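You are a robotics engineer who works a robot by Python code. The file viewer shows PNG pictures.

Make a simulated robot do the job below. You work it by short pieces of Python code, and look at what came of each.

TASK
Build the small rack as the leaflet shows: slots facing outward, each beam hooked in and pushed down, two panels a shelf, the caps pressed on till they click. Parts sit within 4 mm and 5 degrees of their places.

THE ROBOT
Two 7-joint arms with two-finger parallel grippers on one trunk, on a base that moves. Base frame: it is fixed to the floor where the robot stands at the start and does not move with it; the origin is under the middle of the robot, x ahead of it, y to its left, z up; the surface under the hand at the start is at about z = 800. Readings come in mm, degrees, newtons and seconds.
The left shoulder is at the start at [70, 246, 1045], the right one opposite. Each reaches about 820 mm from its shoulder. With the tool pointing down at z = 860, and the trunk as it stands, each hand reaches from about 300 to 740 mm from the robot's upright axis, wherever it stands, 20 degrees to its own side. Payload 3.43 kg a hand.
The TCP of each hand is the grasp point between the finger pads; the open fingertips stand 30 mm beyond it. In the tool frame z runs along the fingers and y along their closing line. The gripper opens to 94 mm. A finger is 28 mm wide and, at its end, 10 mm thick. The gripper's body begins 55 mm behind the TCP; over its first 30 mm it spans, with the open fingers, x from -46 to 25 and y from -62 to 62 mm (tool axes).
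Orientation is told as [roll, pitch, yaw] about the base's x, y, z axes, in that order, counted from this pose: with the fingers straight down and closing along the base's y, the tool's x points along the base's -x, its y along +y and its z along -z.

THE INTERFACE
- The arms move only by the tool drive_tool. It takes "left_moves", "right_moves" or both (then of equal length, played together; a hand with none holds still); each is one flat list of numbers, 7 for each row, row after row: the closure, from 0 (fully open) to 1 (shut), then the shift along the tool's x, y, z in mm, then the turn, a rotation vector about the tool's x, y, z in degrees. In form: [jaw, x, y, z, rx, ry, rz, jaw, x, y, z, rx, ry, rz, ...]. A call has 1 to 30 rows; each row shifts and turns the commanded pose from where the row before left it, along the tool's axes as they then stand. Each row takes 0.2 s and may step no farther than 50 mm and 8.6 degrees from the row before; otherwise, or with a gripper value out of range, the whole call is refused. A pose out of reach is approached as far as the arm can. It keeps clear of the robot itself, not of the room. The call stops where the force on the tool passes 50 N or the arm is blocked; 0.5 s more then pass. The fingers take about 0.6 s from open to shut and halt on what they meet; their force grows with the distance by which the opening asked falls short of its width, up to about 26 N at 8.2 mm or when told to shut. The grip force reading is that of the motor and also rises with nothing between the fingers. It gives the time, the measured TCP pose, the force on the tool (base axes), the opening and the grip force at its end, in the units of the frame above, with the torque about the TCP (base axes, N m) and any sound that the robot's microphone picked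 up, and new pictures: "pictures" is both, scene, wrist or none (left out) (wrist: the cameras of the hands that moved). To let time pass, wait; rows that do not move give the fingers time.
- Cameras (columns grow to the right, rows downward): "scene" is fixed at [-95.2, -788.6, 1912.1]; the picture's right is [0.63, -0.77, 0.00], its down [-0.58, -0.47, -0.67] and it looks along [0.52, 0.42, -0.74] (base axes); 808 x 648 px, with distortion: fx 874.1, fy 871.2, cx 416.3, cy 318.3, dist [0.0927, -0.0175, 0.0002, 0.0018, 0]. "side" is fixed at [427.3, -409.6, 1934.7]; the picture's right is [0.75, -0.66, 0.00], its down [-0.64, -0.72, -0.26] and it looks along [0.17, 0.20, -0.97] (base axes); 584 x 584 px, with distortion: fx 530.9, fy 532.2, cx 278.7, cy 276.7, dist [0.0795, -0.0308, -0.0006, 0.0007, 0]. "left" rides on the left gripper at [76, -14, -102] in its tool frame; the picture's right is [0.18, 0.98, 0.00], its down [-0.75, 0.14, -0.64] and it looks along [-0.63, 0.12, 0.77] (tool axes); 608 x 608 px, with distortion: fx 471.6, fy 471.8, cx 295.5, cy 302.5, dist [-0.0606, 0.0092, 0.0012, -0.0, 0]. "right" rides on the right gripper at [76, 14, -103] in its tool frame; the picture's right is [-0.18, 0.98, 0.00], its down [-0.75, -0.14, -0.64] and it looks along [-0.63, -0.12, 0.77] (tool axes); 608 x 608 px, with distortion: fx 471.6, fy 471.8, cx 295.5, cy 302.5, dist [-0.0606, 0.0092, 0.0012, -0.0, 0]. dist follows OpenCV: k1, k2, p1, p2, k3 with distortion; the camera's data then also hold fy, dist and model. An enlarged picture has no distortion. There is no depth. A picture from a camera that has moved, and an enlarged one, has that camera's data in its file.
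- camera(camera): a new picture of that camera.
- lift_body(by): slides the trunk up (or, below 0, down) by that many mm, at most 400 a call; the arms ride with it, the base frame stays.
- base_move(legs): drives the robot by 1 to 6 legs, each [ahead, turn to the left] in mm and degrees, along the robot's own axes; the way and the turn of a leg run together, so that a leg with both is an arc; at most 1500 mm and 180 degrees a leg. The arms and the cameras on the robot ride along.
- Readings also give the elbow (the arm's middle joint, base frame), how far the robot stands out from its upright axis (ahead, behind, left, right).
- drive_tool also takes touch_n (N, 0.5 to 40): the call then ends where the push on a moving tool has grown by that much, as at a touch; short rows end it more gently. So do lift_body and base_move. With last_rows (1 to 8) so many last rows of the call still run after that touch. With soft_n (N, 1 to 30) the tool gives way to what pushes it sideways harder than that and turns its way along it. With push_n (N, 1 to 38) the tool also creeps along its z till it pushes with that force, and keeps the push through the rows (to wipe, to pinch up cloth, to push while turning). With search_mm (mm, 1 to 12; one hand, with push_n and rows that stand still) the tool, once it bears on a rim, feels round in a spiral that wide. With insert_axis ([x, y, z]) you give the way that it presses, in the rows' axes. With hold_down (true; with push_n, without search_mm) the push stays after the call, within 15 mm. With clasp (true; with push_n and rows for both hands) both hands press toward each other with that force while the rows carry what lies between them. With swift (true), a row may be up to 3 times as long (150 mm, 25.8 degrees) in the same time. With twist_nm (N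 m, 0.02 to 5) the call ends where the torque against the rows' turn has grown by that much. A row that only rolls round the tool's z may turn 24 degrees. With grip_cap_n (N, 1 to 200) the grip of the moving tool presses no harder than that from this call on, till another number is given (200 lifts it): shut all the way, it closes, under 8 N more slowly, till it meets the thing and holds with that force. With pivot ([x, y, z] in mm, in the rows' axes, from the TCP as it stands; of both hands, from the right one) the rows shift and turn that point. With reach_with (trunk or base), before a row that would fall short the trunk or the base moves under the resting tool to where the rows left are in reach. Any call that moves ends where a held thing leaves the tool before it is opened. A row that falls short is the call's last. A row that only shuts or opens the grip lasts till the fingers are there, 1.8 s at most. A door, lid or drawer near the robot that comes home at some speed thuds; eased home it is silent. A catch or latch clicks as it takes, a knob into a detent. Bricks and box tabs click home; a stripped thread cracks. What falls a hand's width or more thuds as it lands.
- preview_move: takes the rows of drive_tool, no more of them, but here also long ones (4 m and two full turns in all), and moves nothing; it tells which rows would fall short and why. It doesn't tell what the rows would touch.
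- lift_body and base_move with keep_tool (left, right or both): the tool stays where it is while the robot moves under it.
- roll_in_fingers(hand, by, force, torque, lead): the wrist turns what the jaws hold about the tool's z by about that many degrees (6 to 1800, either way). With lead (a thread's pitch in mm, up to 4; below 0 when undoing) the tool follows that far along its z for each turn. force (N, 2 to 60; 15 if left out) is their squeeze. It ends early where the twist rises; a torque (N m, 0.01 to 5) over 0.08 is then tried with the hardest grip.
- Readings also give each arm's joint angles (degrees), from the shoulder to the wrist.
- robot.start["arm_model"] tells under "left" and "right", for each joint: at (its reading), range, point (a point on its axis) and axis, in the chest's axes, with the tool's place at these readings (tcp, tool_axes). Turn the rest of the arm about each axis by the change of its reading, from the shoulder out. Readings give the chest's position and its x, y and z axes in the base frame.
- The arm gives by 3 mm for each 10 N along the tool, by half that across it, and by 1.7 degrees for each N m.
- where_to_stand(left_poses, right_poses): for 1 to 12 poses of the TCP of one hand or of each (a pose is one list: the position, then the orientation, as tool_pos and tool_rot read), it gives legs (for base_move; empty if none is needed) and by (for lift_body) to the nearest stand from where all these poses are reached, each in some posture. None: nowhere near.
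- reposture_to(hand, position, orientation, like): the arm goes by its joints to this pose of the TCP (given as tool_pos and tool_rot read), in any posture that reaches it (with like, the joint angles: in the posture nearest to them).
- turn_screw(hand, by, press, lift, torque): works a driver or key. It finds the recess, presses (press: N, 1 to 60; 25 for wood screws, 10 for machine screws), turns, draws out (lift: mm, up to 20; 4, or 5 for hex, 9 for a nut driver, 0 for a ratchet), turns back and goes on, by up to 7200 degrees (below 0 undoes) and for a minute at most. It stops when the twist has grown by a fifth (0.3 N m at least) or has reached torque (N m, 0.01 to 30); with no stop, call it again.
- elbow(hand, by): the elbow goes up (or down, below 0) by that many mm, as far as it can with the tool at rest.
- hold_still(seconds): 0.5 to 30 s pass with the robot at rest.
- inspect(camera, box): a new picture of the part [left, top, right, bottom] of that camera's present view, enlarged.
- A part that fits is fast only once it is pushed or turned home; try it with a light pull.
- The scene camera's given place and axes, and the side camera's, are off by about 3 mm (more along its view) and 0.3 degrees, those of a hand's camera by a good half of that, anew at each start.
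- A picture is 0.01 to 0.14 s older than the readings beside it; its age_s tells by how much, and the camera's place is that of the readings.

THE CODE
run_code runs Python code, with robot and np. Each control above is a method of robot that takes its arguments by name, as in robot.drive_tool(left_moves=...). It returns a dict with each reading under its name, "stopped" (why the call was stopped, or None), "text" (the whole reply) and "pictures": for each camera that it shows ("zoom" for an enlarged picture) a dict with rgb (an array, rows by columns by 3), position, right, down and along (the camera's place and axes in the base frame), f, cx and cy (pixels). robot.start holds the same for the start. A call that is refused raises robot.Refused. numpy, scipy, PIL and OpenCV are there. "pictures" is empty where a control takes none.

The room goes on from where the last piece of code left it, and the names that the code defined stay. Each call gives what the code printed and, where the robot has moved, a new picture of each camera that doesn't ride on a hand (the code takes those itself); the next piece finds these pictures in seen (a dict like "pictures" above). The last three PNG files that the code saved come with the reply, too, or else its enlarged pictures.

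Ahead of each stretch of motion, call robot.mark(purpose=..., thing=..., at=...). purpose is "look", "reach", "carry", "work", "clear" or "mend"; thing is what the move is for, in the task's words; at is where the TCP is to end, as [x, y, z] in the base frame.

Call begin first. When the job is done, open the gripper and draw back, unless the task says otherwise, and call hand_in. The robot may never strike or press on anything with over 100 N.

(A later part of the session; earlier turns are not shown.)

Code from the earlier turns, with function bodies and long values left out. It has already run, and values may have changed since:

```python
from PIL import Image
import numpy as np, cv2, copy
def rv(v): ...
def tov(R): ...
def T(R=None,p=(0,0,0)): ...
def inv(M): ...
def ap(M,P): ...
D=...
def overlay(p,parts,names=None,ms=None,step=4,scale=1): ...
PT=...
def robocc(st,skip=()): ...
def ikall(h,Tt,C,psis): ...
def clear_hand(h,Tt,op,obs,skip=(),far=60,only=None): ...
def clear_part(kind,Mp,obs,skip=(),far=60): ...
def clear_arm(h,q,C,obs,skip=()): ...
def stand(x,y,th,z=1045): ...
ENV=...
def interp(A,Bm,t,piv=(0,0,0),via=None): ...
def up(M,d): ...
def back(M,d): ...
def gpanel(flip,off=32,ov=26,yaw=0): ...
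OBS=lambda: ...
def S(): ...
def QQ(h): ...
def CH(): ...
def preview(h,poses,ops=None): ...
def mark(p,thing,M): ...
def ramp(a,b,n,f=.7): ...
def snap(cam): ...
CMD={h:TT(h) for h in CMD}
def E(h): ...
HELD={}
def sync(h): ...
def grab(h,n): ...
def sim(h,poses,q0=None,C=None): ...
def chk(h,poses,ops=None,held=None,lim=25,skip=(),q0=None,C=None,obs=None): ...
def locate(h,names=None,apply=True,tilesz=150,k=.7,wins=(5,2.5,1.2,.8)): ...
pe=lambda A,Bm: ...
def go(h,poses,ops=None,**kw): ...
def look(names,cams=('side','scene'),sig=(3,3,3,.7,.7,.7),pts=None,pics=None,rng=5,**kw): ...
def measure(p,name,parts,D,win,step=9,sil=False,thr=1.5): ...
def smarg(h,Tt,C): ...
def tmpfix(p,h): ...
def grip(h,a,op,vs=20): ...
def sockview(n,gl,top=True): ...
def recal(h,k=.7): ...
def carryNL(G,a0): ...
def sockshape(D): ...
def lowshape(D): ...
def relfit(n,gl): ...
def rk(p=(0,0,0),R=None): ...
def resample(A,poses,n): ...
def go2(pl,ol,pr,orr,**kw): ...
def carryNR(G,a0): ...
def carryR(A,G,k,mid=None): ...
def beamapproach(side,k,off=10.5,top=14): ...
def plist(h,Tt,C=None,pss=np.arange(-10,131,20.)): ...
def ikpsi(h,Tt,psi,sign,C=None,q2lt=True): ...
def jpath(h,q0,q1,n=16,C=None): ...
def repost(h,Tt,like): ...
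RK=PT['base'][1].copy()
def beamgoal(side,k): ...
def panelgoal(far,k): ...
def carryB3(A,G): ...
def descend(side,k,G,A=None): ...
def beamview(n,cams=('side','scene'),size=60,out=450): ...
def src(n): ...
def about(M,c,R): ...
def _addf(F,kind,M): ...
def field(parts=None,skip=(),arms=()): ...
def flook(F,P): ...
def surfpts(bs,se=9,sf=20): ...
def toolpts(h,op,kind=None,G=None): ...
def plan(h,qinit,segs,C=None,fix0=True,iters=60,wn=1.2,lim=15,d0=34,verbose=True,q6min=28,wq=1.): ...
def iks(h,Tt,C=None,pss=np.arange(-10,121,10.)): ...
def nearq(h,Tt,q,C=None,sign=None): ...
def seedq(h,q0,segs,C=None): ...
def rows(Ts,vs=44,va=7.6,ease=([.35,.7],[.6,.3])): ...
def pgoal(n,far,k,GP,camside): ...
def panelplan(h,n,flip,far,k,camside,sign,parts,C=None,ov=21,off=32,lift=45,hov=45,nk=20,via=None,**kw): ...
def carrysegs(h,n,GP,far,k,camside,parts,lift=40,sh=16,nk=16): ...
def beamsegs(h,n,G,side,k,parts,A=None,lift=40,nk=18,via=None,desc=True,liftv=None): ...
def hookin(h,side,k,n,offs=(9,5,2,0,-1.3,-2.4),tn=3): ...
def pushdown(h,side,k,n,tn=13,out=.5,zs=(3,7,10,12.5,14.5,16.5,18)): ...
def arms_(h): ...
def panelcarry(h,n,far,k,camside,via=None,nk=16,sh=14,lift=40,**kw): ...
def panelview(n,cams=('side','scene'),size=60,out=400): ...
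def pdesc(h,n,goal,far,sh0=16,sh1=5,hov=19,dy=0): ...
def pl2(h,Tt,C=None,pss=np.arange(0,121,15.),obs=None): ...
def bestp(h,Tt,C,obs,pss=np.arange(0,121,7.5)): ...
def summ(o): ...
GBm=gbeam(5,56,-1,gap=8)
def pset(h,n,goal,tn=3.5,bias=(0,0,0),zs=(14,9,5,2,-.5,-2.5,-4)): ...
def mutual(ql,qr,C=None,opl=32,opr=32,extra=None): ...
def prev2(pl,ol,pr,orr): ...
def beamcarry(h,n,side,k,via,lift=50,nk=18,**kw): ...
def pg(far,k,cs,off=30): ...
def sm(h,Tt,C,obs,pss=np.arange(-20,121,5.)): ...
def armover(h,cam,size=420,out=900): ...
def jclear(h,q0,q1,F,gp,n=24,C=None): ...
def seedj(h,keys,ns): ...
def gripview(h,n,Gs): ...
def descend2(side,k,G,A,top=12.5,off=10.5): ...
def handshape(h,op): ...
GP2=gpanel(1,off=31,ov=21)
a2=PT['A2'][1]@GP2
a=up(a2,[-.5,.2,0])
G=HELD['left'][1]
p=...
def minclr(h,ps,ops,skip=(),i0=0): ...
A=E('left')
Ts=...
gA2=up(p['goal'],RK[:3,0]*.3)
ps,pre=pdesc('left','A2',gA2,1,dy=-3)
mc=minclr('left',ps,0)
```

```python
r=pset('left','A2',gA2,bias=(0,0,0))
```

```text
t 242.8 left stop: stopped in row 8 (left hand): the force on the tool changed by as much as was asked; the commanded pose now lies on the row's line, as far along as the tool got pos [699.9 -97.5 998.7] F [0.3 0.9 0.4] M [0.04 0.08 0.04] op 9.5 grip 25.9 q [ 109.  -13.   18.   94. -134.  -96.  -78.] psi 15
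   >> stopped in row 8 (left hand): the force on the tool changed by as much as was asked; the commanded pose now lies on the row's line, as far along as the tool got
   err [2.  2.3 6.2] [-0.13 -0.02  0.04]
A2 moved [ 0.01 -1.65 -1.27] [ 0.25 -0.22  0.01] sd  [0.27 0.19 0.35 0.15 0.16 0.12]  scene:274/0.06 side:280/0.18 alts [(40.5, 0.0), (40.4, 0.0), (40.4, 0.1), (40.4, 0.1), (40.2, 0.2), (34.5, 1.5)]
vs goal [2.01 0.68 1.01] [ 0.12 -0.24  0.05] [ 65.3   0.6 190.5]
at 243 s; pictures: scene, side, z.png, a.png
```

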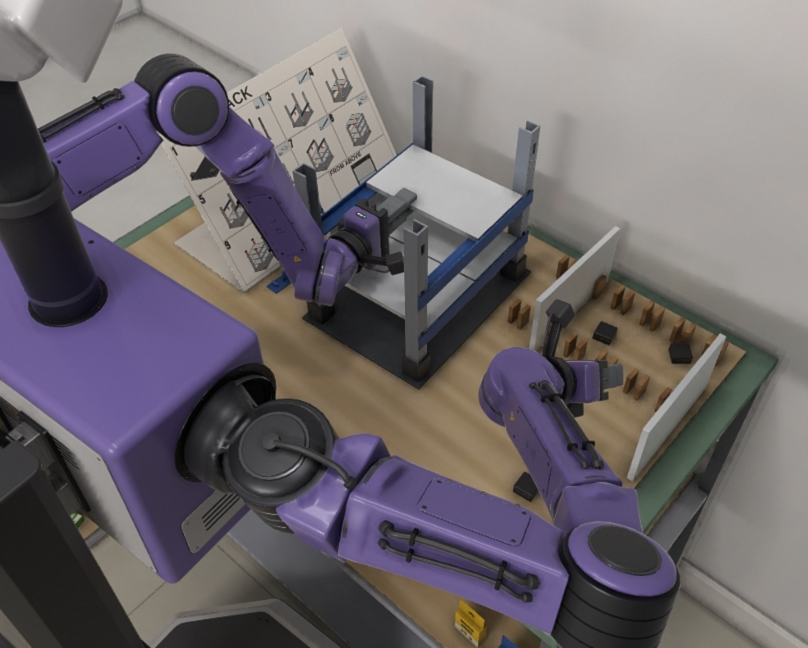

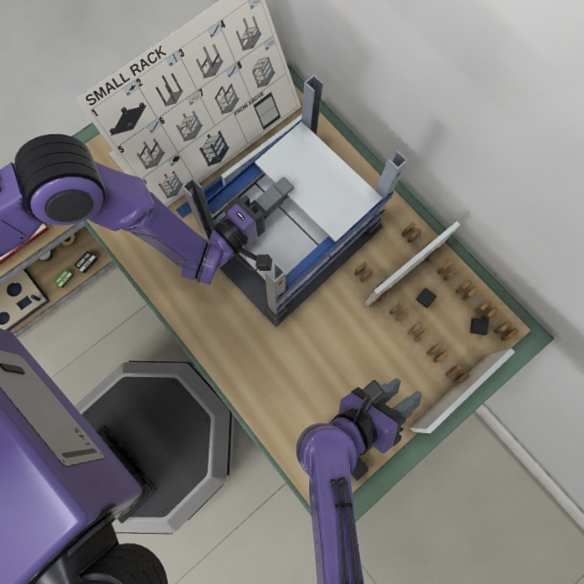

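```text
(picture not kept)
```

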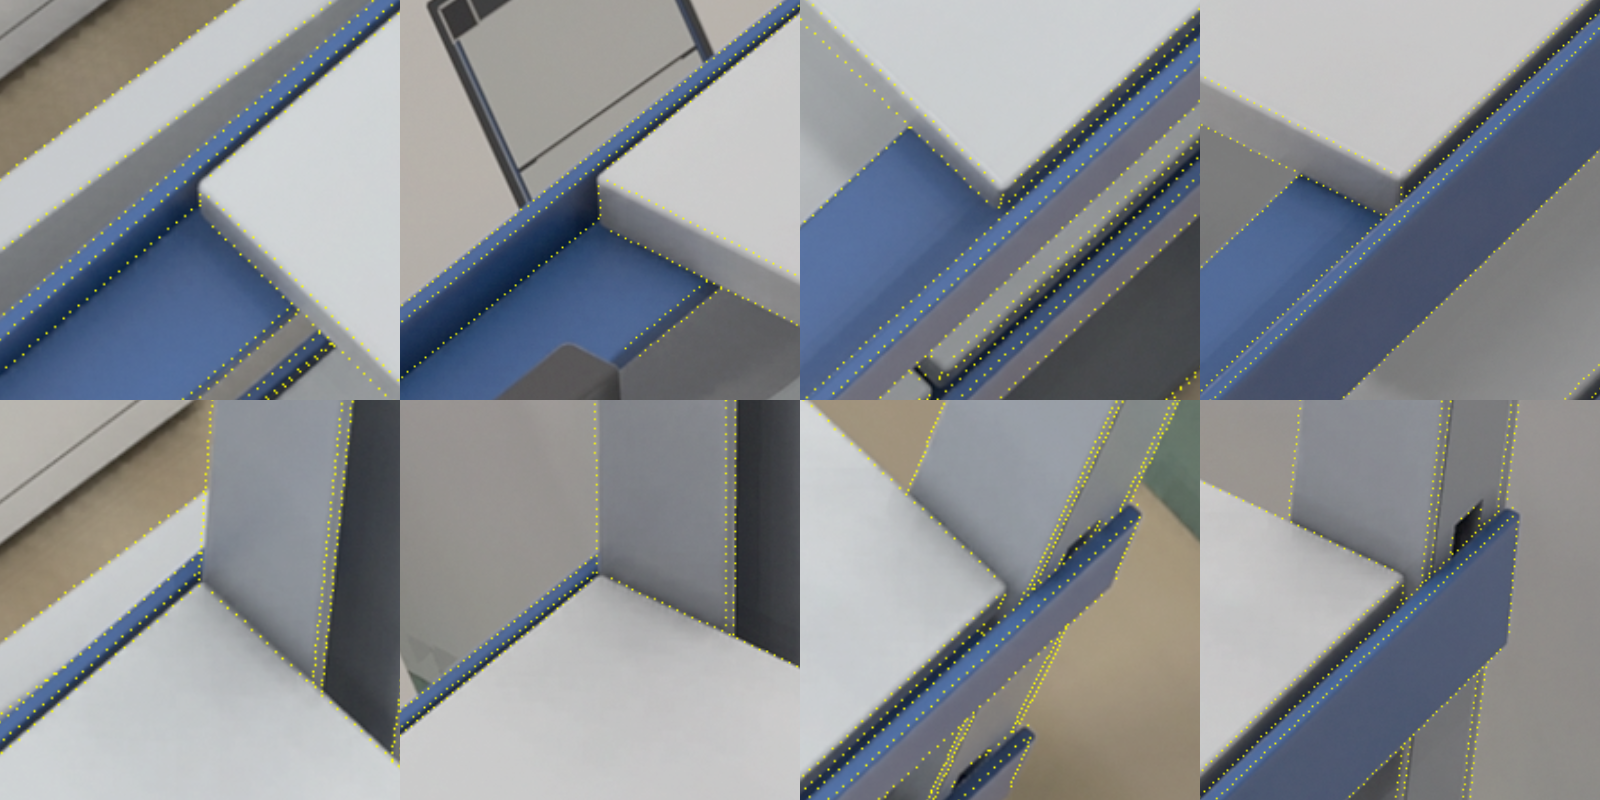

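```python
look('A3',sig=(1,1,0,0,0,.5),rng=3)
M3=PT['A3'][1];print(np.round(M3,3))
def tipped(M,th):
    # tip about the bottom edge on the +y side
    sz=np.sign(M[1,2]);c=ap(M,[D['aw']/2,0,sz*D['at']/2]);ax=M[:3,1]*np.sign(M[0,1]);return about(M,c,rv(-ax*th))
GP3=gpanel(1,off=30,ov=21)
for th in(0,6,8,10):
    a3=tipped(M3,th)@GP3;print(th,np.round(a3[:3,3],1),np.round(a3[:3,2],2),clear_hand('left',a3,56,OBS())[:4],clear_hand('left',a3,10,OBS(),skip=['A3'])[:2],[q.round() for q in iks('left',a3)])
```

```text
A3 moved [-0.14 -0.04  0.  ] [ 0.    0.   -0.06] sd  [0.33 0.16 0.16]  side:195/0.09 alts [(15.1, 0.0), (15.1, 0.0)]
[[  0.    1.   -0.  768.5]
 [  0.   -0.   -1.   23.2]
 [ -1.    0.    0.  874.1]
 [  0.    0.    0.    1. ]]
0 [738.5  24.1 945.1] [ 0.  0. -1.] [(-7.0, 'A2'), (-6.5, 'B4'), (2.1, 'B3'), (5.0, 'A1')] [(-7.0, 'A2'), (-6.5, 'B4')] [array([ 96.,   7.,  39.,  38., 114.,  79.,  -8.]), array([  96.,    7.,   39.,   38.,  -21.,  -79., -144.])]
6 [738.9  38.  944.9] [-0.  -0.1 -1. ] [(7.9, 'B4'), (10.2, 'A3'), (12.3, 'A2'), (13.4, 'B3')] [(7.9, 'B4'), (12.3, 'A2')] [array([ 96.,  11.,  38.,  38., 121.,  78., -14.]), array([  93.,   13.,   48.,   38.,  -25.,  -80., -147.])]
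8 [739.   42.6 944.5] [-0.  -0.1 -1. ] [(5.9, 'A3'), (14.6, 'B4'), (17.3, 'B3'), (19.0, 'A2')] [(14.6, 'B4'), (19.0, 'A2')] [array([ 96.,  11.,  38.,  37., 123.,  78., -16.]), array([  90.,   16.,   58.,   37.,  -32.,  -83., -146.])]
10 [739.2  47.3 944. ] [-0.  -0.2 -1. ] [(1.7, 'A3'), (21.1, 'B3'), (21.4, 'B4'), (23.8, 'A1')] [(21.4, 'B4'), (25.8, 'A2')] [array([ 95.,  12.,  38.,  37., 125.,  78., -18.]), array([  87.,   18.,   69.,   37.,  -38.,  -86., -145.])]
at 243 s; pictures: z.png
```

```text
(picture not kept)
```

```python
GP3=gpanel(1,off=32,ov=21);M3t=tipped(M3,7);a3=M3t@GP3
A=up(E('left'),-RK[:3,0]*2.6+[0,0,.2]);P7=dict(PT)
F=field(PT,arms=arms_('right'));gh=toolpts('left',40);w1=up(back(A,36),[0,-3,0])
segs=[dict(n=1,goal=w1,F=F,g=gh,free=False),dict(n=18,goal=back(a3,65),F=F,g=gh,via=[up(w1,[0,0,120]),T(interp(w1,a3,.4)[:3,:3],[690,-70,1170]),T(interp(w1,a3,.9)[:3,:3],[735,50,1130])]),dict(n=2,goal=a3,F=F,g=gh,free=False,stop=True)]
P7['A3']=('panel',M3t)
cs,gA3=carrysegs('left','A3',GP3,0,1,-1,P7,lift=90);st_=T((M3@GP3)[:3,:3],a3[:3,3]);cs[0]['goal']=up(st_,90);cs[1]['via']=[up(st_,[-30,0,330]),up(cs[1]['goal'],70)]
p=plan('left',seedc('left',QQ('left'),segs+cs),segs+cs,iters=80);pshow(p,2);pA3=p
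pl=[A,A,A]+rows([A]+p['T'][1:20]+[back(a3,34)],vs=42,va=7.4);ol=[0]+[32]*9+ramp(32,58,len(pl)-10);qs=chk('left',pl,ol,held=False,lim=26);preview('left',pl,ol)
```

```text
plan cost 52 it 14 clr 16 arm 32 marg (10.0, 'q2@0') null 12 len 37.7 q [ 109.  -13.   18.   94. -134.  -96.  -78.] [ 105.    8.   37.  117. -133. -125.  -83.]
[ 661. -102.  999.] [1. 0. 0.] [ 0. -1.  0.] [ 110.  -12.   21.  101. -130. -105.  -75.] [99. 32.]
[ 611. -120. 1023.] [ 1.   0.1 -0.1] [ 0.1 -1.   0.1] [ 115.   -8.   32.  112. -119. -110.  -73.] [26. 50.]
[ 594. -115. 1056.] [ 0.9  0.2 -0.2] [ 0.3 -0.9  0.2] [ 121.   -1.   41.  117. -109. -107.  -75.] [30. 50.]
[ 602. -107. 1083.] [ 0.9  0.3 -0.4] [ 0.5 -0.8  0.3] [ 124.    6.   48.  116.  -99. -100.  -82.] [19. 50.]
[ 631.  -97. 1094.] [ 0.7  0.4 -0.6] [ 0.6 -0.7  0.4] [122.  11.  53. 106. -88. -94. -91.] [27. 50.]
[ 663.  -76. 1096.] [ 0.6  0.4 -0.7] [ 0.8 -0.5  0.3] [ 119.   15.   57.   95.  -78.  -91. -101.] [22. 50.]
[ 692.  -42. 1090.] [ 0.4  0.3 -0.9] [ 0.9 -0.3  0.3] [ 114.   20.   61.   84.  -68.  -89. -111.] [38. 50.]
[ 714.   -2. 1077.] [ 0.2  0.1 -1. ] [ 1.  -0.2  0.2] [ 108.   24.   65.   72.  -57.  -90. -121.] [33. 50.]
[ 729.   33. 1053.] [ 0.1 -0.  -1. ] [ 1.  -0.1  0.1] [ 101.   25.   69.   58.  -47.  -92. -129.] [25. 50.]
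[ 737.   48. 1009.] [-0.  -0.1 -1. ] [ 1. -0. -0.] [  93.   22.   72.   44.  -41.  -94. -136.] [29. 50.]
[737.  40. 945.] [-0.  -0.1 -1. ] [ 1. -0. -0.] [  87.   18.   71.   39.  -44.  -87. -141.] [99. 50.]
[ 737.   40. 1035.] [ 0.  0. -1.] [ 1. -0.  0.] [  97.   19.   69.   46.  -42.  -98. -130.] [99. 50.]
[ 734.   41. 1095.] [ 0.1  0.2 -1. ] [ 1.  -0.1  0.1] [ 106.   21.   66.   57.  -48. -100. -124.] [41. 50.]
[ 729.   36. 1140.] [ 0.3  0.3 -0.9] [ 0.9 -0.2  0.2] [ 114.   23.   64.   69.  -59.  -99. -121.] [28. 50.]
[ 719.   24. 1175.] [ 0.5  0.4 -0.8] [ 0.9 -0.4  0.3] [ 120.   23.   61.   81.  -70.  -99. -117.] [28. 50.]
[ 702.    0. 1197.] [ 0.6  0.5 -0.6] [ 0.7 -0.6  0.3] [ 124.   23.   59.   94.  -83.  -99. -114.] [25. 50.]
[ 678.  -31. 1205.] [ 0.8  0.4 -0.4] [ 0.6 -0.8  0.3] [ 127.   22.   57.  105.  -95. -101. -110.] [33. 50.]
[ 649.  -64. 1202.] [ 0.9  0.3 -0.2] [ 0.4 -0.9  0.2] [ 129.   21.   54.  116. -107. -104. -106.] [42. 50.]
[ 618.  -91. 1188.] [ 1.   0.2 -0.1] [ 0.2 -1.   0.1] [ 129.   18.   50.  124. -119. -108. -102.] [34. 50.]
[ 594. -105. 1140.] [1. 0. 0.] [ 0. -1.  0.] [ 124.   14.   44.  128. -129. -114.  -95.] [29. 50.]
[ 590. -105. 1026.] [1. 0. 0.] [ 0. -1.  0.] [ 105.    8.   37.  117. -133. -125.  -83.] [99. 50.]
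rows 24 margin (10.1, 'q2@2') maxstep 10 min|q6| 86
  hand-A2 -3.2@0; hand-P4 7.4@3; hand-B4 8.8@0; arm-P4 11.4@0; hand-P1 17.1@4; hand-A3 17.6@23; hand-B1 24.1@3
  q first [ 109.   -12.9   18.3   93.9 -133.6  -96.   -77.8] last [  91.7   19.8   67.4   42.6  -39.3  -88.8 -139.1] psi [15, 16, 30, 38, 46, 54, 63, 69]
preview: every row is in reach
at 243 s; pictures: scene, side
```

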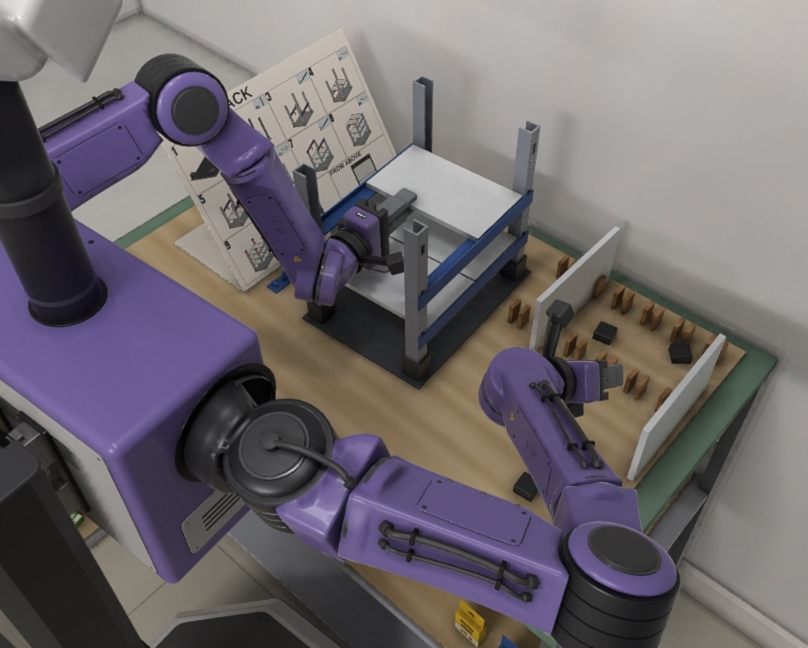

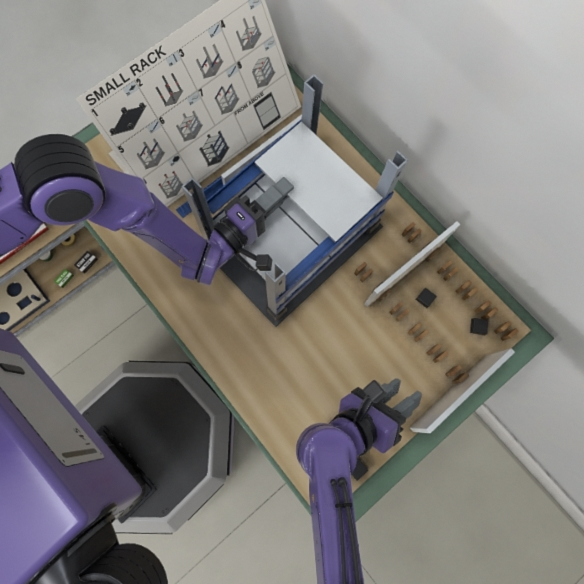

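```python
pl=[A,A,A,A]+pl[3:];ol=[0,0,32]+ol[2:];assert len(pl)==len(ol)
HELD.pop('left',None)
mark('reach','fourth panel (after letting go of the third)',a3)
r=go('left',pl,ol)
look('A2',sig=(2,2,1,.5,.5,1),rng=3);print(np.round(ap(inv(RK),PT['A2'][1][:3,3]),2),np.round(tov(PT['A2'][1][:3,:3]@gA2[:3,:3].T),2))
locate('left',apply=True,k=.9)
c=snap('left');Image.fromarray(c['rgb']).save('a.png')
```

```text
t 248.5 left stop: None pos [736.2  46.  976.4] F [ 0.4  0.8 -0.1] M [-0.03  0.01 -0.04] op 58.0 grip 0.0 q [  92.   20.   67.   44.  -40.  -89. -139.] psi 69
   err [-0.9  1.5 -2.1] [ 0.2  -0.01 -0.25]
A2 moved [-1.66  0.3  -0.26] [-0.06  0.35 -0.09] sd  [0.22 0.16 0.3  0.14 0.15 0.11]  scene:262/0.04 side:323/0.12 alts [(44.3, 0.0), (44.2, 0.3), (44.2, 0.3), (44.2, 0.2), (42.5, 0.3), (38.9, 1.2)]
[ 63.7   1.  190.2] [ 0.1  0.1 -0. ]
base:129/0.14 B2:752/0.15 B3:293/0.38 B4:193/0.05 A1:106/0.10 A2:54/0.79 A3:557/0.10 A4:20/0.12
seen-tracked [-2.32 -0.58 -0.39] [-0.05 -0.03 -0.19] seen-read [-1.91 -1.25  0.56] [-0.16 -0.02 -0.04]
at 248 s; pictures: scene, side, z.png, a.png
```

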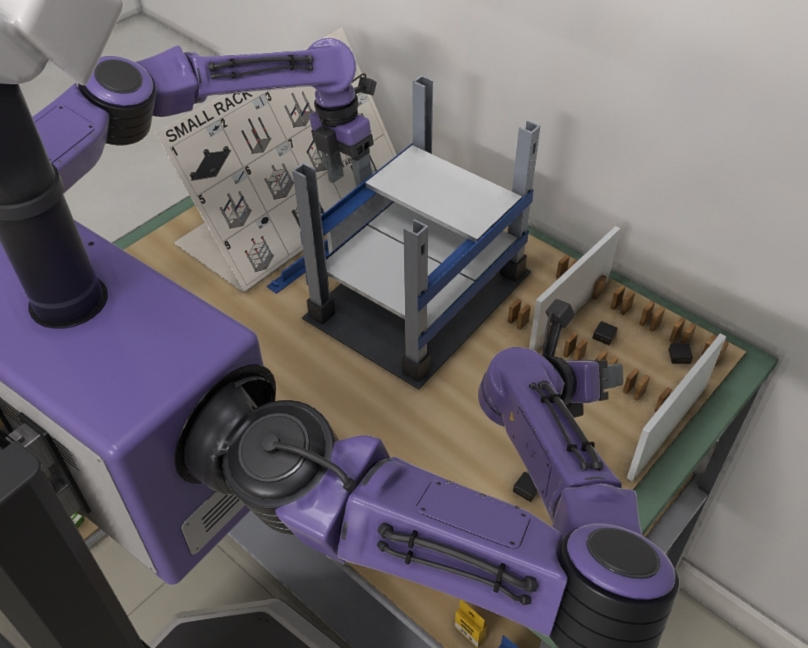

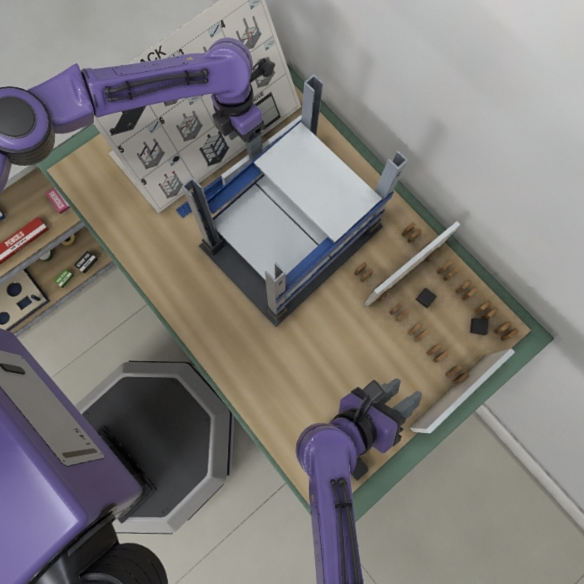

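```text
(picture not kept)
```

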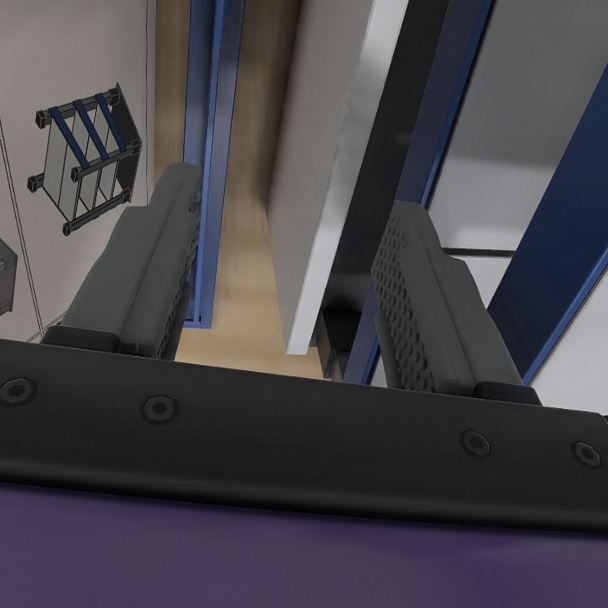

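```python
ps=[interp(E('left'),a3,t) for t in(.3,.7,.93,1)];print(minclr('left',ps,58))
r=go('left',ps,58)
Tm=locate('left',apply=False);print(pe(Tm,a3))
c=snap('left');Image.fromarray(c['rgb']).save('a.png')
```

```text
(8.9, 'A3', 1)
t 249.8 left stop: None pos [737.8  40.1 945.4] F [0.7 0.2 0.3] M [-0.04  0.02  0.01] op 58.0 grip 0.1 q [  88.   18.   67.   40.  -40.  -86. -141.] psi 68
   err [ 0.8 -0.3  0.7] [ 0.2  -0.01  0.35]
base:45/0.05 B2:537/0.08 B3:253/0.15 B4:52/0.32 A1:126/0.27 A3:544/0.15 A4:30/0.09
seen-tracked [-0.44 -2.39  2.25] [-0.02 -0.19  0.18] seen-read [-1.27 -2.11  1.59] [-0.22 -0.18 -0.17]
[-0.44 -2.39  2.25] [-0.02 -0.19  0.18]
at 250 s; pictures: scene, side, z.png, a.png
```

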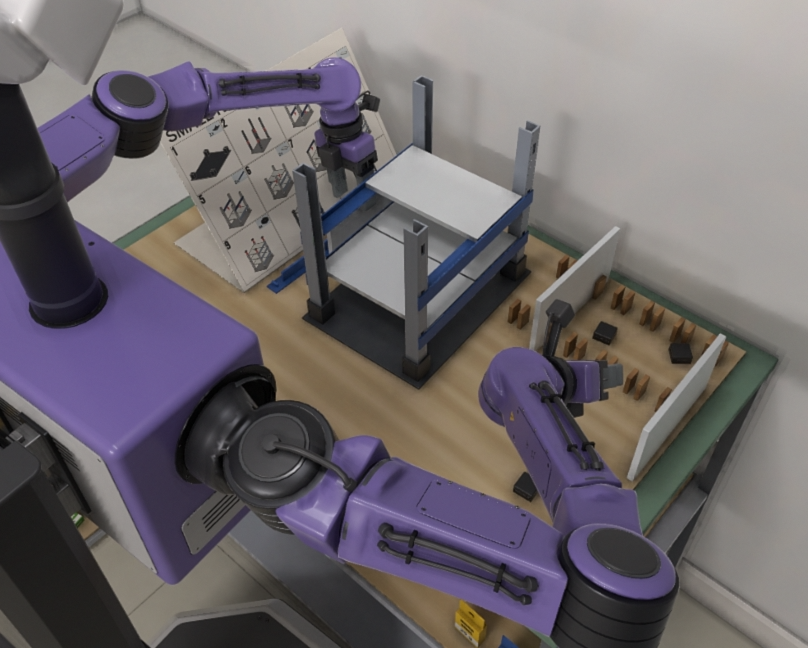

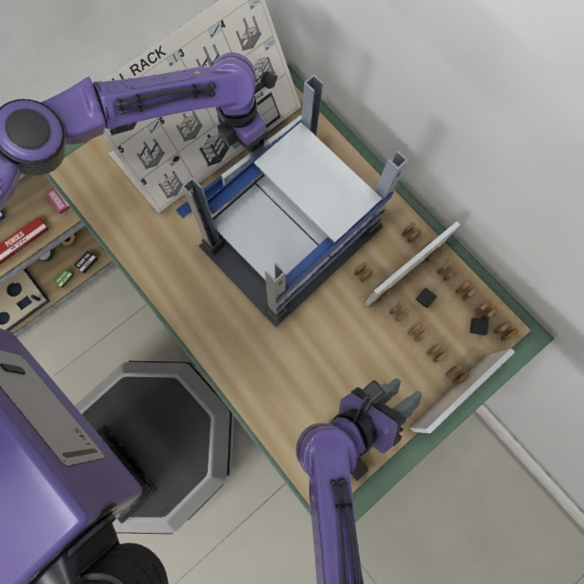

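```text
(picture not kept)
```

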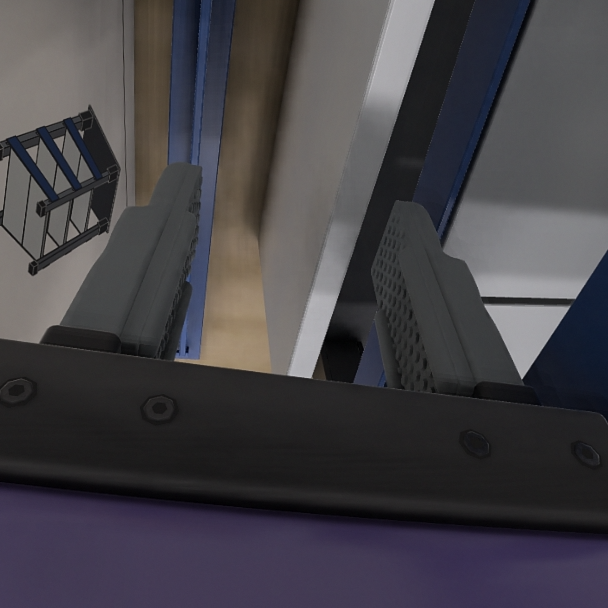

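```python
CMD['left']=up(E('left'),[-.3,-1.3,1.9])
r=go('left',[a3]*5,[46,35,25,15,0])
PT['A3']=('panel',M3t);grab('left','A3');G=HELD['left'][1]
c=snap('left');c['occ']=robocc(S());Image.fromarray(overlay(c,{k:PT[k] for k in('A3','B2')},scale=1.3)).save('a.png')
A=E('left');st_=T((M3@GP3)[:3,:3],A[:3,3])
gA3=pgoal('',0,1,G,-1);g=gA3@G;nx=RK[:3,0];F=field(PT,skip=['A3'],arms=arms_('right'));gp=toolpts('left',10,'panel',G)
top=up(g,nx*21+[0,0,1150-g[2,3]]);pre=up(gA3,nx*11+[0,0,24])
L0=up(st_,[0,0,18]);qL=sim('left',[L0])[0][-1]
segs=[dict(n=2,start=L0,goal=up(st_,95),F=F,g=gp,free=False),dict(n=16,goal=top,F=F,g=gp,via=[up(st_,[-30,0,330]),up(top,70)]),dict(n=3,goal=pre@G,F=F,g=gp,free=False)]
p=plan('left',seedc('left',qL,segs),segs,d0=42)
ps=[interp(A,L0,.2),interp(A,L0,.55),L0]+rows([L0]+p['T'][1:],vs=40,va=7.1,ease=([.35,.6],[.6,.3]));chk('left',ps,0,lim=30);preview('left',ps,0)
```

```text
t 251.6 left stop: None pos [738.8  41.6 944.7] F [ 0.6 -1.   0.2] M [0.01 0.02 0.  ] op 9.3 grip 25.7 q [  88.   17.   67.   39.  -40.  -86. -141.] psi 68
   err [ 1.8  1.2 -0. ] [0.2  0.09 0.35]
plan cost 24 it 8 clr 31 arm 50 marg (15.5, 'q4@18') null 5 len 19.6 q [  92.   17.   63.   43.  -43.  -88. -135.] [ 108.    4.   35.  118. -129. -126.  -79.]
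rows 28 margin (16.1, 'q4@23') maxstep 7 min|q6| 86
  part-table 3.1@0; hand-B4 9.4@1; hand-A2 12.5@1; part-A2 13.3@27; part-P1 13.7@27; part-B1 13.7@27; part-P4 13.9@27; part-B4 14.3@27; part-B2 18.7@2; part-base 20.9@0
  q first [  89.3   18.    65.8   41.2  -41.1  -85.7 -139.9] last [ 109.3    1.9   33.6  118.2 -126.7 -125.7  -76.6] psi [67, 65, 65, 60, 54, 49, 44, 39, 38, 40]
preview: every row is in reach
at 252 s; pictures: scene, side, a.png
```

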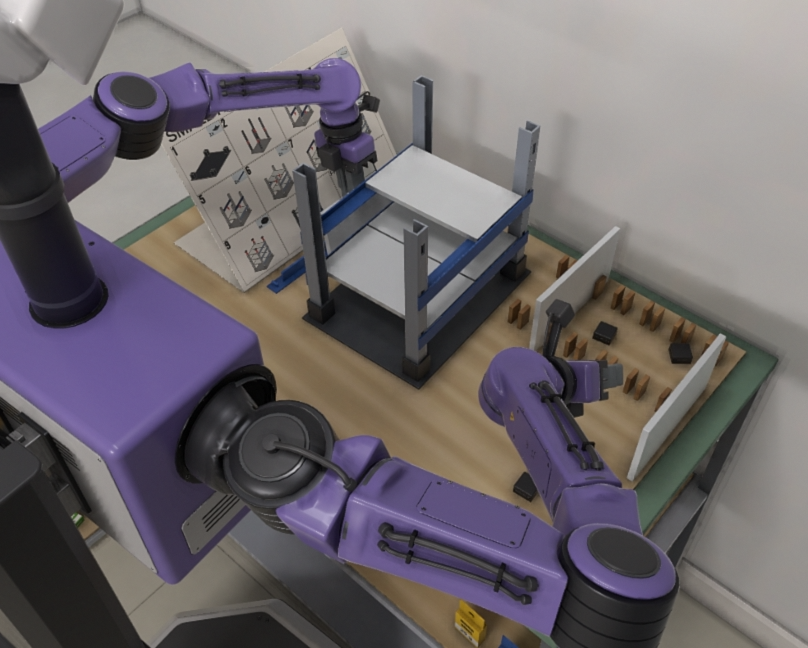

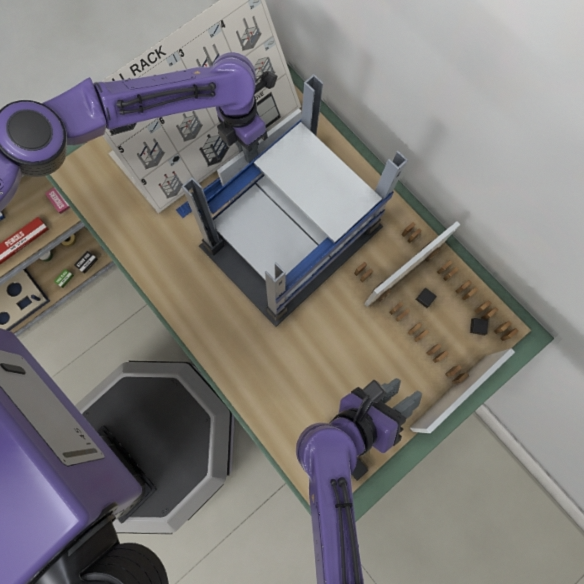

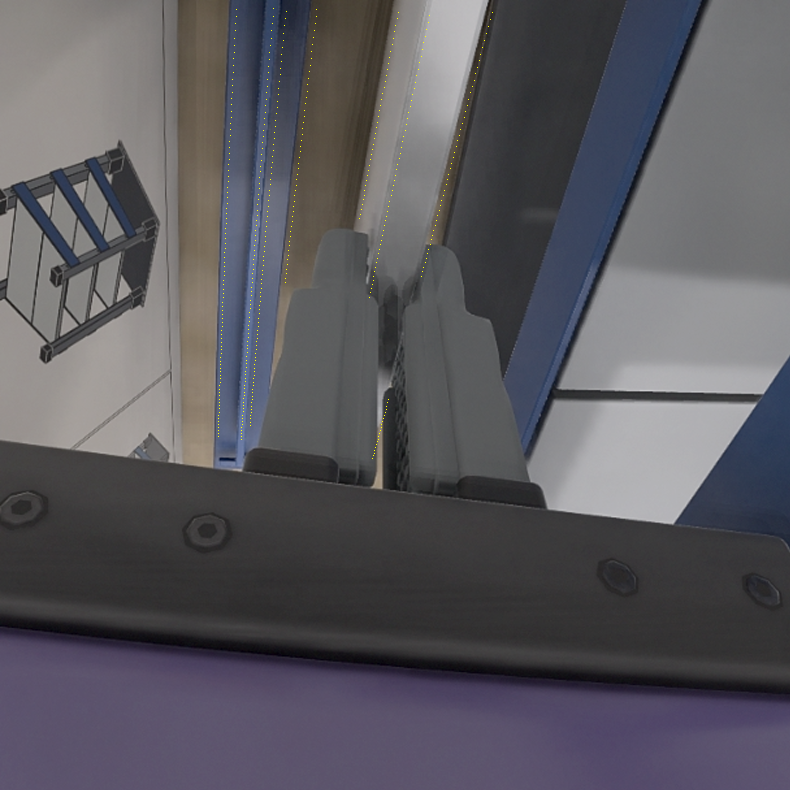

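```python
mark('carry','fourth panel to the middle shelf, near half',gA3@G)
r=go('left',ps,0)
if not r['bad']:
    look('A3',sig=(3,3,3,1.5,1.5,1.5),rng=6);print(pe(PT['A3'][1],pre));panelview('A3')
```

```text
t 257.8 left stop: None pos [ 588.6 -105.6 1023.9] F [-0.5 -0.8 -1.3] M [0.03 0.11 0.02] op 9.3 grip 25.7 q [ 107.    4.   35.  117. -129. -126.  -80.] psi 44
   err [ 4.  -0.6 -1.6] [0.19 0.21 0.44]
A3 moved [ 2.93 -2.69  2.14] [0.27 0.38 0.3 ] sd  [0.21 0.19 0.31 0.11 0.18 0.11]  scene:306/0.04 side:265/0.11 alts [(42.6, 0.0), (42.5, 0.0), (42.5, 0.1), (42.5, 0.1), (42.5, 0.1), (22.4, 4.9)]
[ 4.23 -2.61  1.48] [0.36 0.47 0.5 ]
at 258 s; pictures: scene, side, z.png, a.png
```

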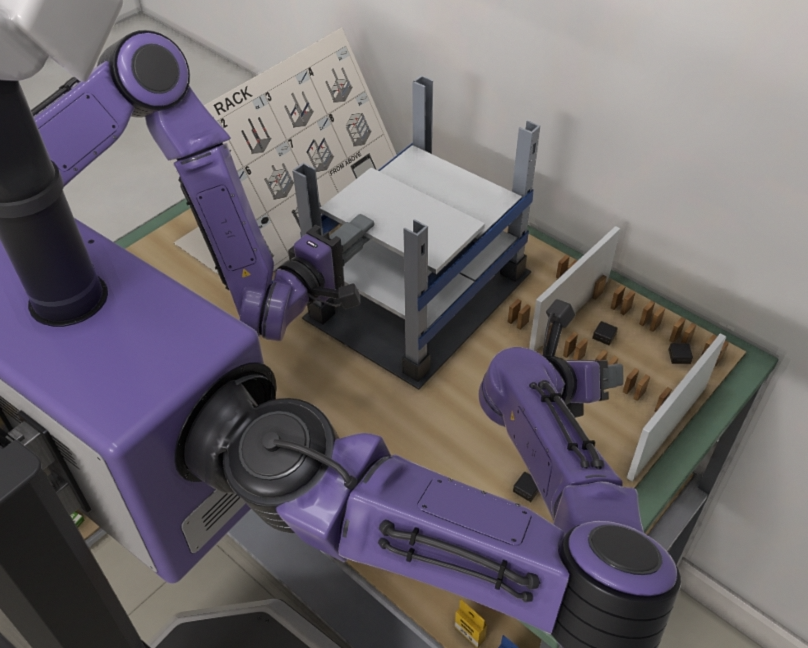

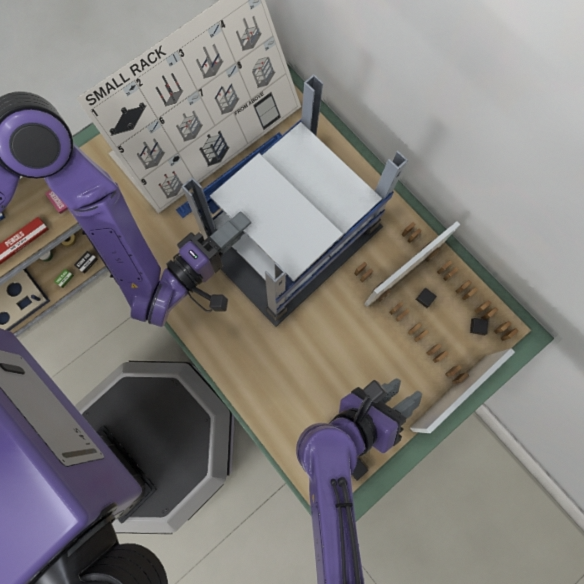

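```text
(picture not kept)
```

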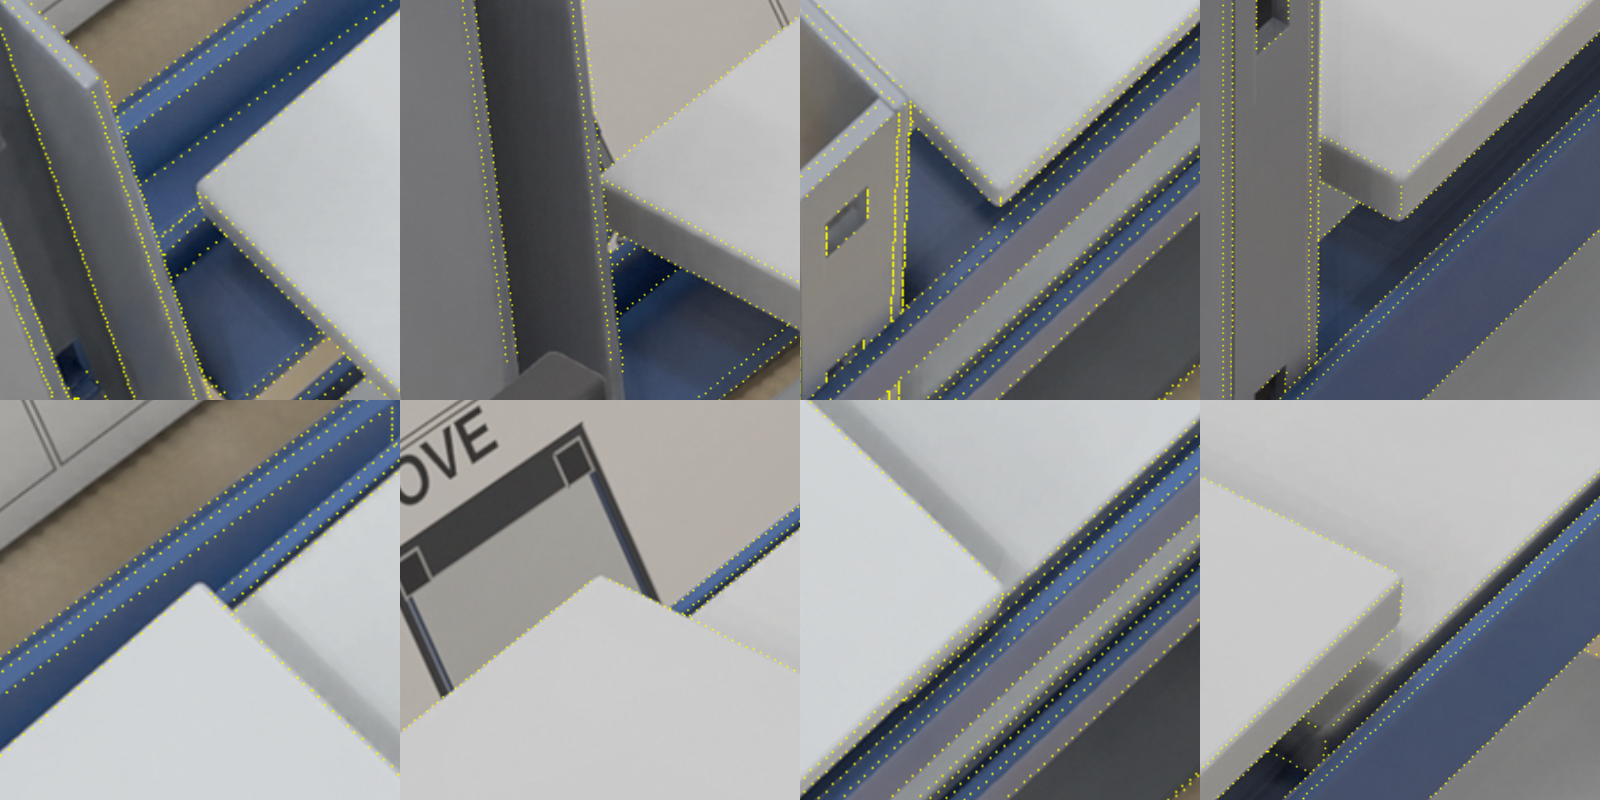

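```python
r=pset('left','A3',gA3,bias=(-.5,.3,0))
```

```text
t 260.4 left stop: stopped in row 9 (left hand): the force on the tool changed by as much as was asked; the commanded pose now lies on the row's line, as far along as the tool got pos [ 571.8 -102.6  999.1] F [ 0.6 -0.4  0.6] M [0.07 0.07 0.03] op 9.3 grip 26.2 q [ 102.    4.   34.  116. -129. -131.  -76.] psi 46
   >> stopped in row 9 (left hand): the force on the tool changed by as much as was asked; the commanded pose now lies on the row's line, as far along as the tool got
   err [ 1.4 -0.5  4.4] [ 0.19 -0.02  0.15]
A3 moved [-0.92  0.82  0.45] [-0.05 -0.2  -0.15] sd  [0.26 0.19 0.38 0.16 0.19 0.12]  scene:262/0.07 side:259/0.16 alts [(37.0, 0.0), (36.0, 0.2), (36.0, 0.3), (35.4, 0.2), (34.0, 0.5), (32.3, 2.6)]
vs goal [0.03 0.76 0.74] [ 0.13 -0.22 -0.01] [-62.9   0.8 190.2]
at 260 s; pictures: scene, side, z.png, a.png
```

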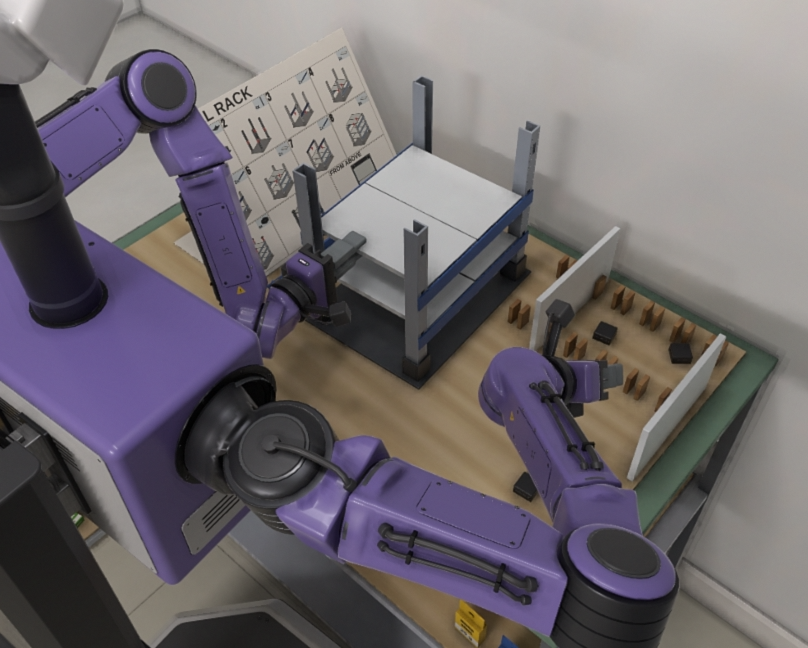

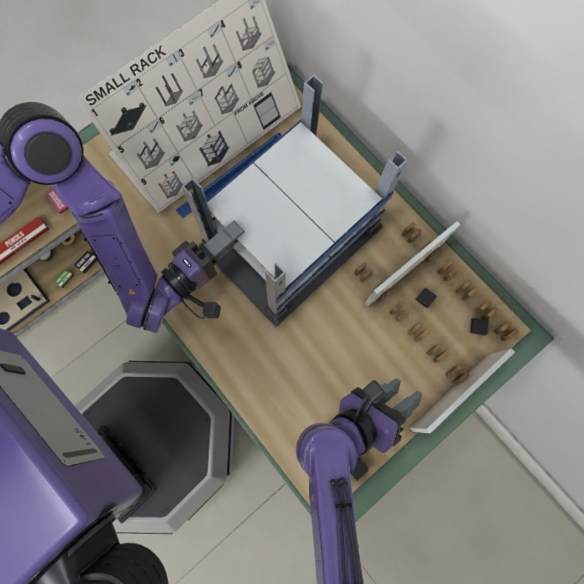

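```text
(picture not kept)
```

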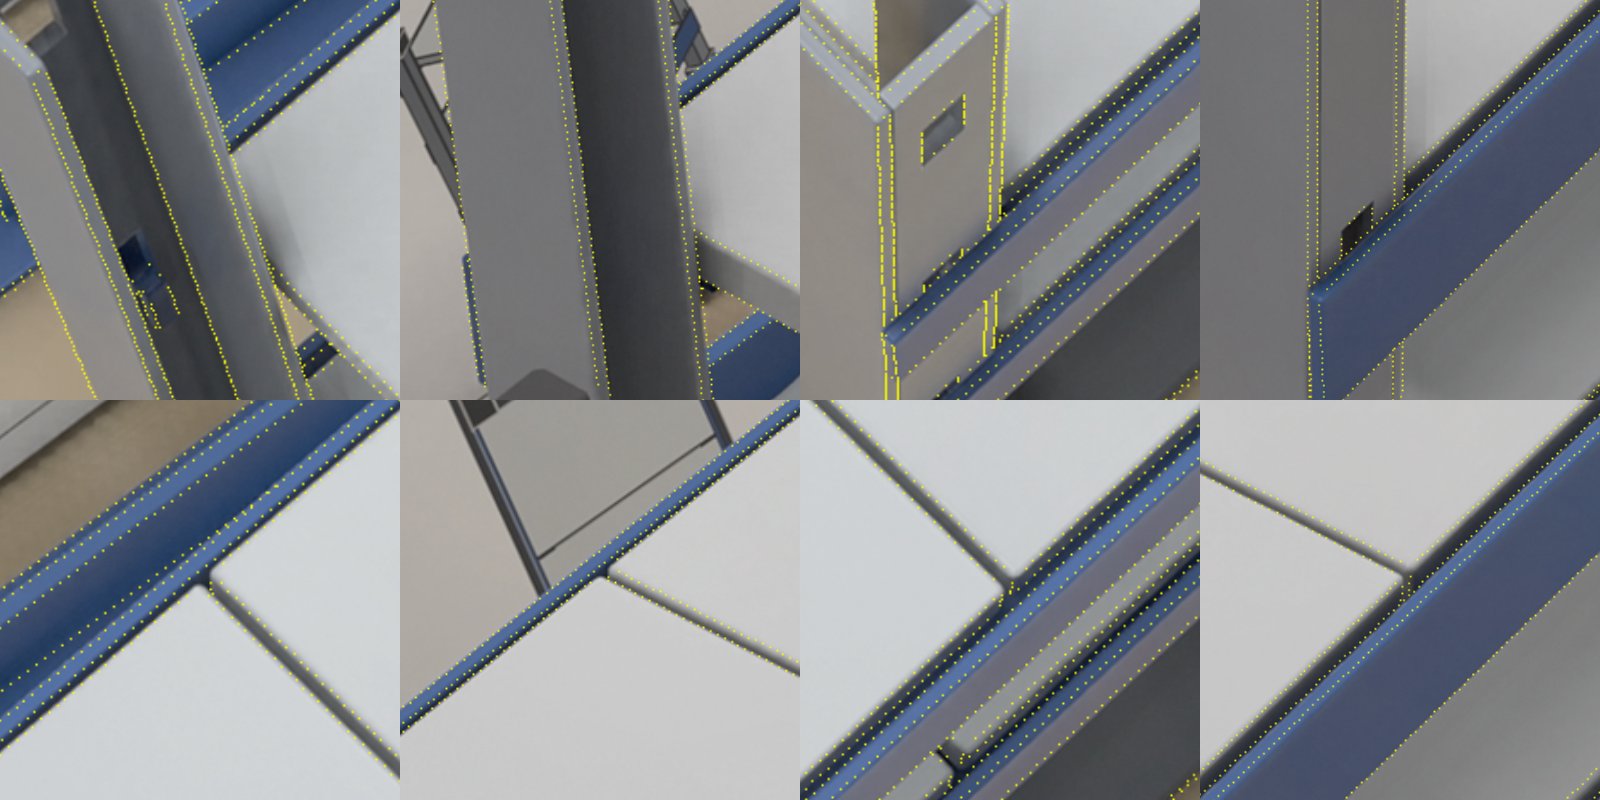

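```python
O7={**ENV,**{k:v for k,v in PT.items() if k not in('B2','B6')}};O7['BX']=('beam',beamgoal('L',2));O7g={k:v for k,v in O7.items() if k!='gus'}
b2=PT['B2'][1]@GBm
def bestp(h,Tt,C,obs,pss=np.arange(0,121,7.5),q6=0):
    r=ikall(h,Tt,C,pss)
    if r is None:return None
    Q,mg,El=r;o=[];el=ap(inv(C),El)
    for i in range(len(pss)):
        for k in range(4):
            if mg[i,k]>3 and Q[i,k,1]<100 and abs(Q[i,k,5])>q6:o.append((int(pss[i]),int(np.sign(Q[i,k,5])),int(mg[i,k]),int(clear_arm(h,Q[i,k],C,obs)[0][0])))
    return o
def sm(h,Tt,C,obs,pss=np.arange(-20,151,5.),cl=8,mgn=9):
    o=bestp(h,Tt,C,obs,pss)
    if not o:return '-'
    g=[x for x in o if x[2]>=mgn and x[3]>=cl]
    if not g:return '(%d)'%max(min(x[2],x[3]) for x in o)
    s=''
    for sg in(1,-1):
        v=sorted(set(x[0] for x in g if x[1]==sg))
        if v:
            runs=np.split(np.array(v),np.where(np.diff(v)>5)[0]+1);s+=('+' if sg>0 else '-')+'['+','.join('%d:%d'%(r_[0],r_[-1]) for r_ in runs)+']'
    return s
for th in(2,12,22,32,42,52):
    for z in(1239,1140):
        C=stand(77,-188,th,z);print(th,z,'R@B2',sm('right',b2,C,O7g),' R@R2',sm('right',beamgoal('R',2)@GBm,C,O7g),' L@B2',sm('left',b2,C,O7g),' L@R2',sm('left',beamgoal('R',2)@GBm,C,O7g))
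```

```text
2 1239 R@B2 -  R@R2 +[35:75,85:150]-[35:75,85:110]  L@B2 +[10:125]  L@R2 +[10:25,135:150]
2 1140 R@B2 -  R@R2 +[25:65,105:150]-[25:65,105:115]  L@B2 +[10:120]-[80:120]  L@R2 +[5:30,140:145]
12 1239 R@B2 -  R@R2 +[20:55,120:150]-[20:55]  L@B2 +[10:140]  L@R2 +[25:40,125:150]
12 1140 R@B2 -  R@R2 +[10:50,130:150]-[10:50]  L@B2 +[10:135]-[60:135]  L@R2 +[15:40,130:150]
22 1239 R@B2 (8)  R@R2 +[5:50,130:145]-[5:50]  L@B2 +[15:150]  L@R2 +[45:95,125:150]-[65:115]
22 1140 R@B2 +[140:150]  R@R2 +[0:45,140:140]-[0:45]  L@B2 +[10:145]-[50:145]  L@R2 +[35:65,110:150]
32 1239 R@B2 +[140:150]  R@R2 +[-5:40]-[-5:40]  L@B2 +[40:150]  L@R2 (8)
32 1140 R@B2 +[150:150]  R@R2 +[-5:40]-[-5:40]  L@B2 +[30:150]-[40:150]  L@R2 +[80:85,110:115]
42 1239 R@B2 +[10:10]-[10:10]  R@R2 +[-10:35]-[-10:35]  L@B2 -  L@R2 -
42 1140 R@B2 +[5:10]-[5:10]  R@R2 +[-10:40]-[-10:40]  L@B2 +[70:135]-[70:135]  L@R2 -
52 1239 R@B2 +[-5:10]-[-5:10]  R@R2 +[-20:35]-[-20:35]  L@B2 -  L@R2 -
52 1140 R@B2 +[-5:5]-[-5:5]  R@R2 (6)  L@B2 -  L@R2 -
at 260 s; pictures: none, as the robot has not moved
```

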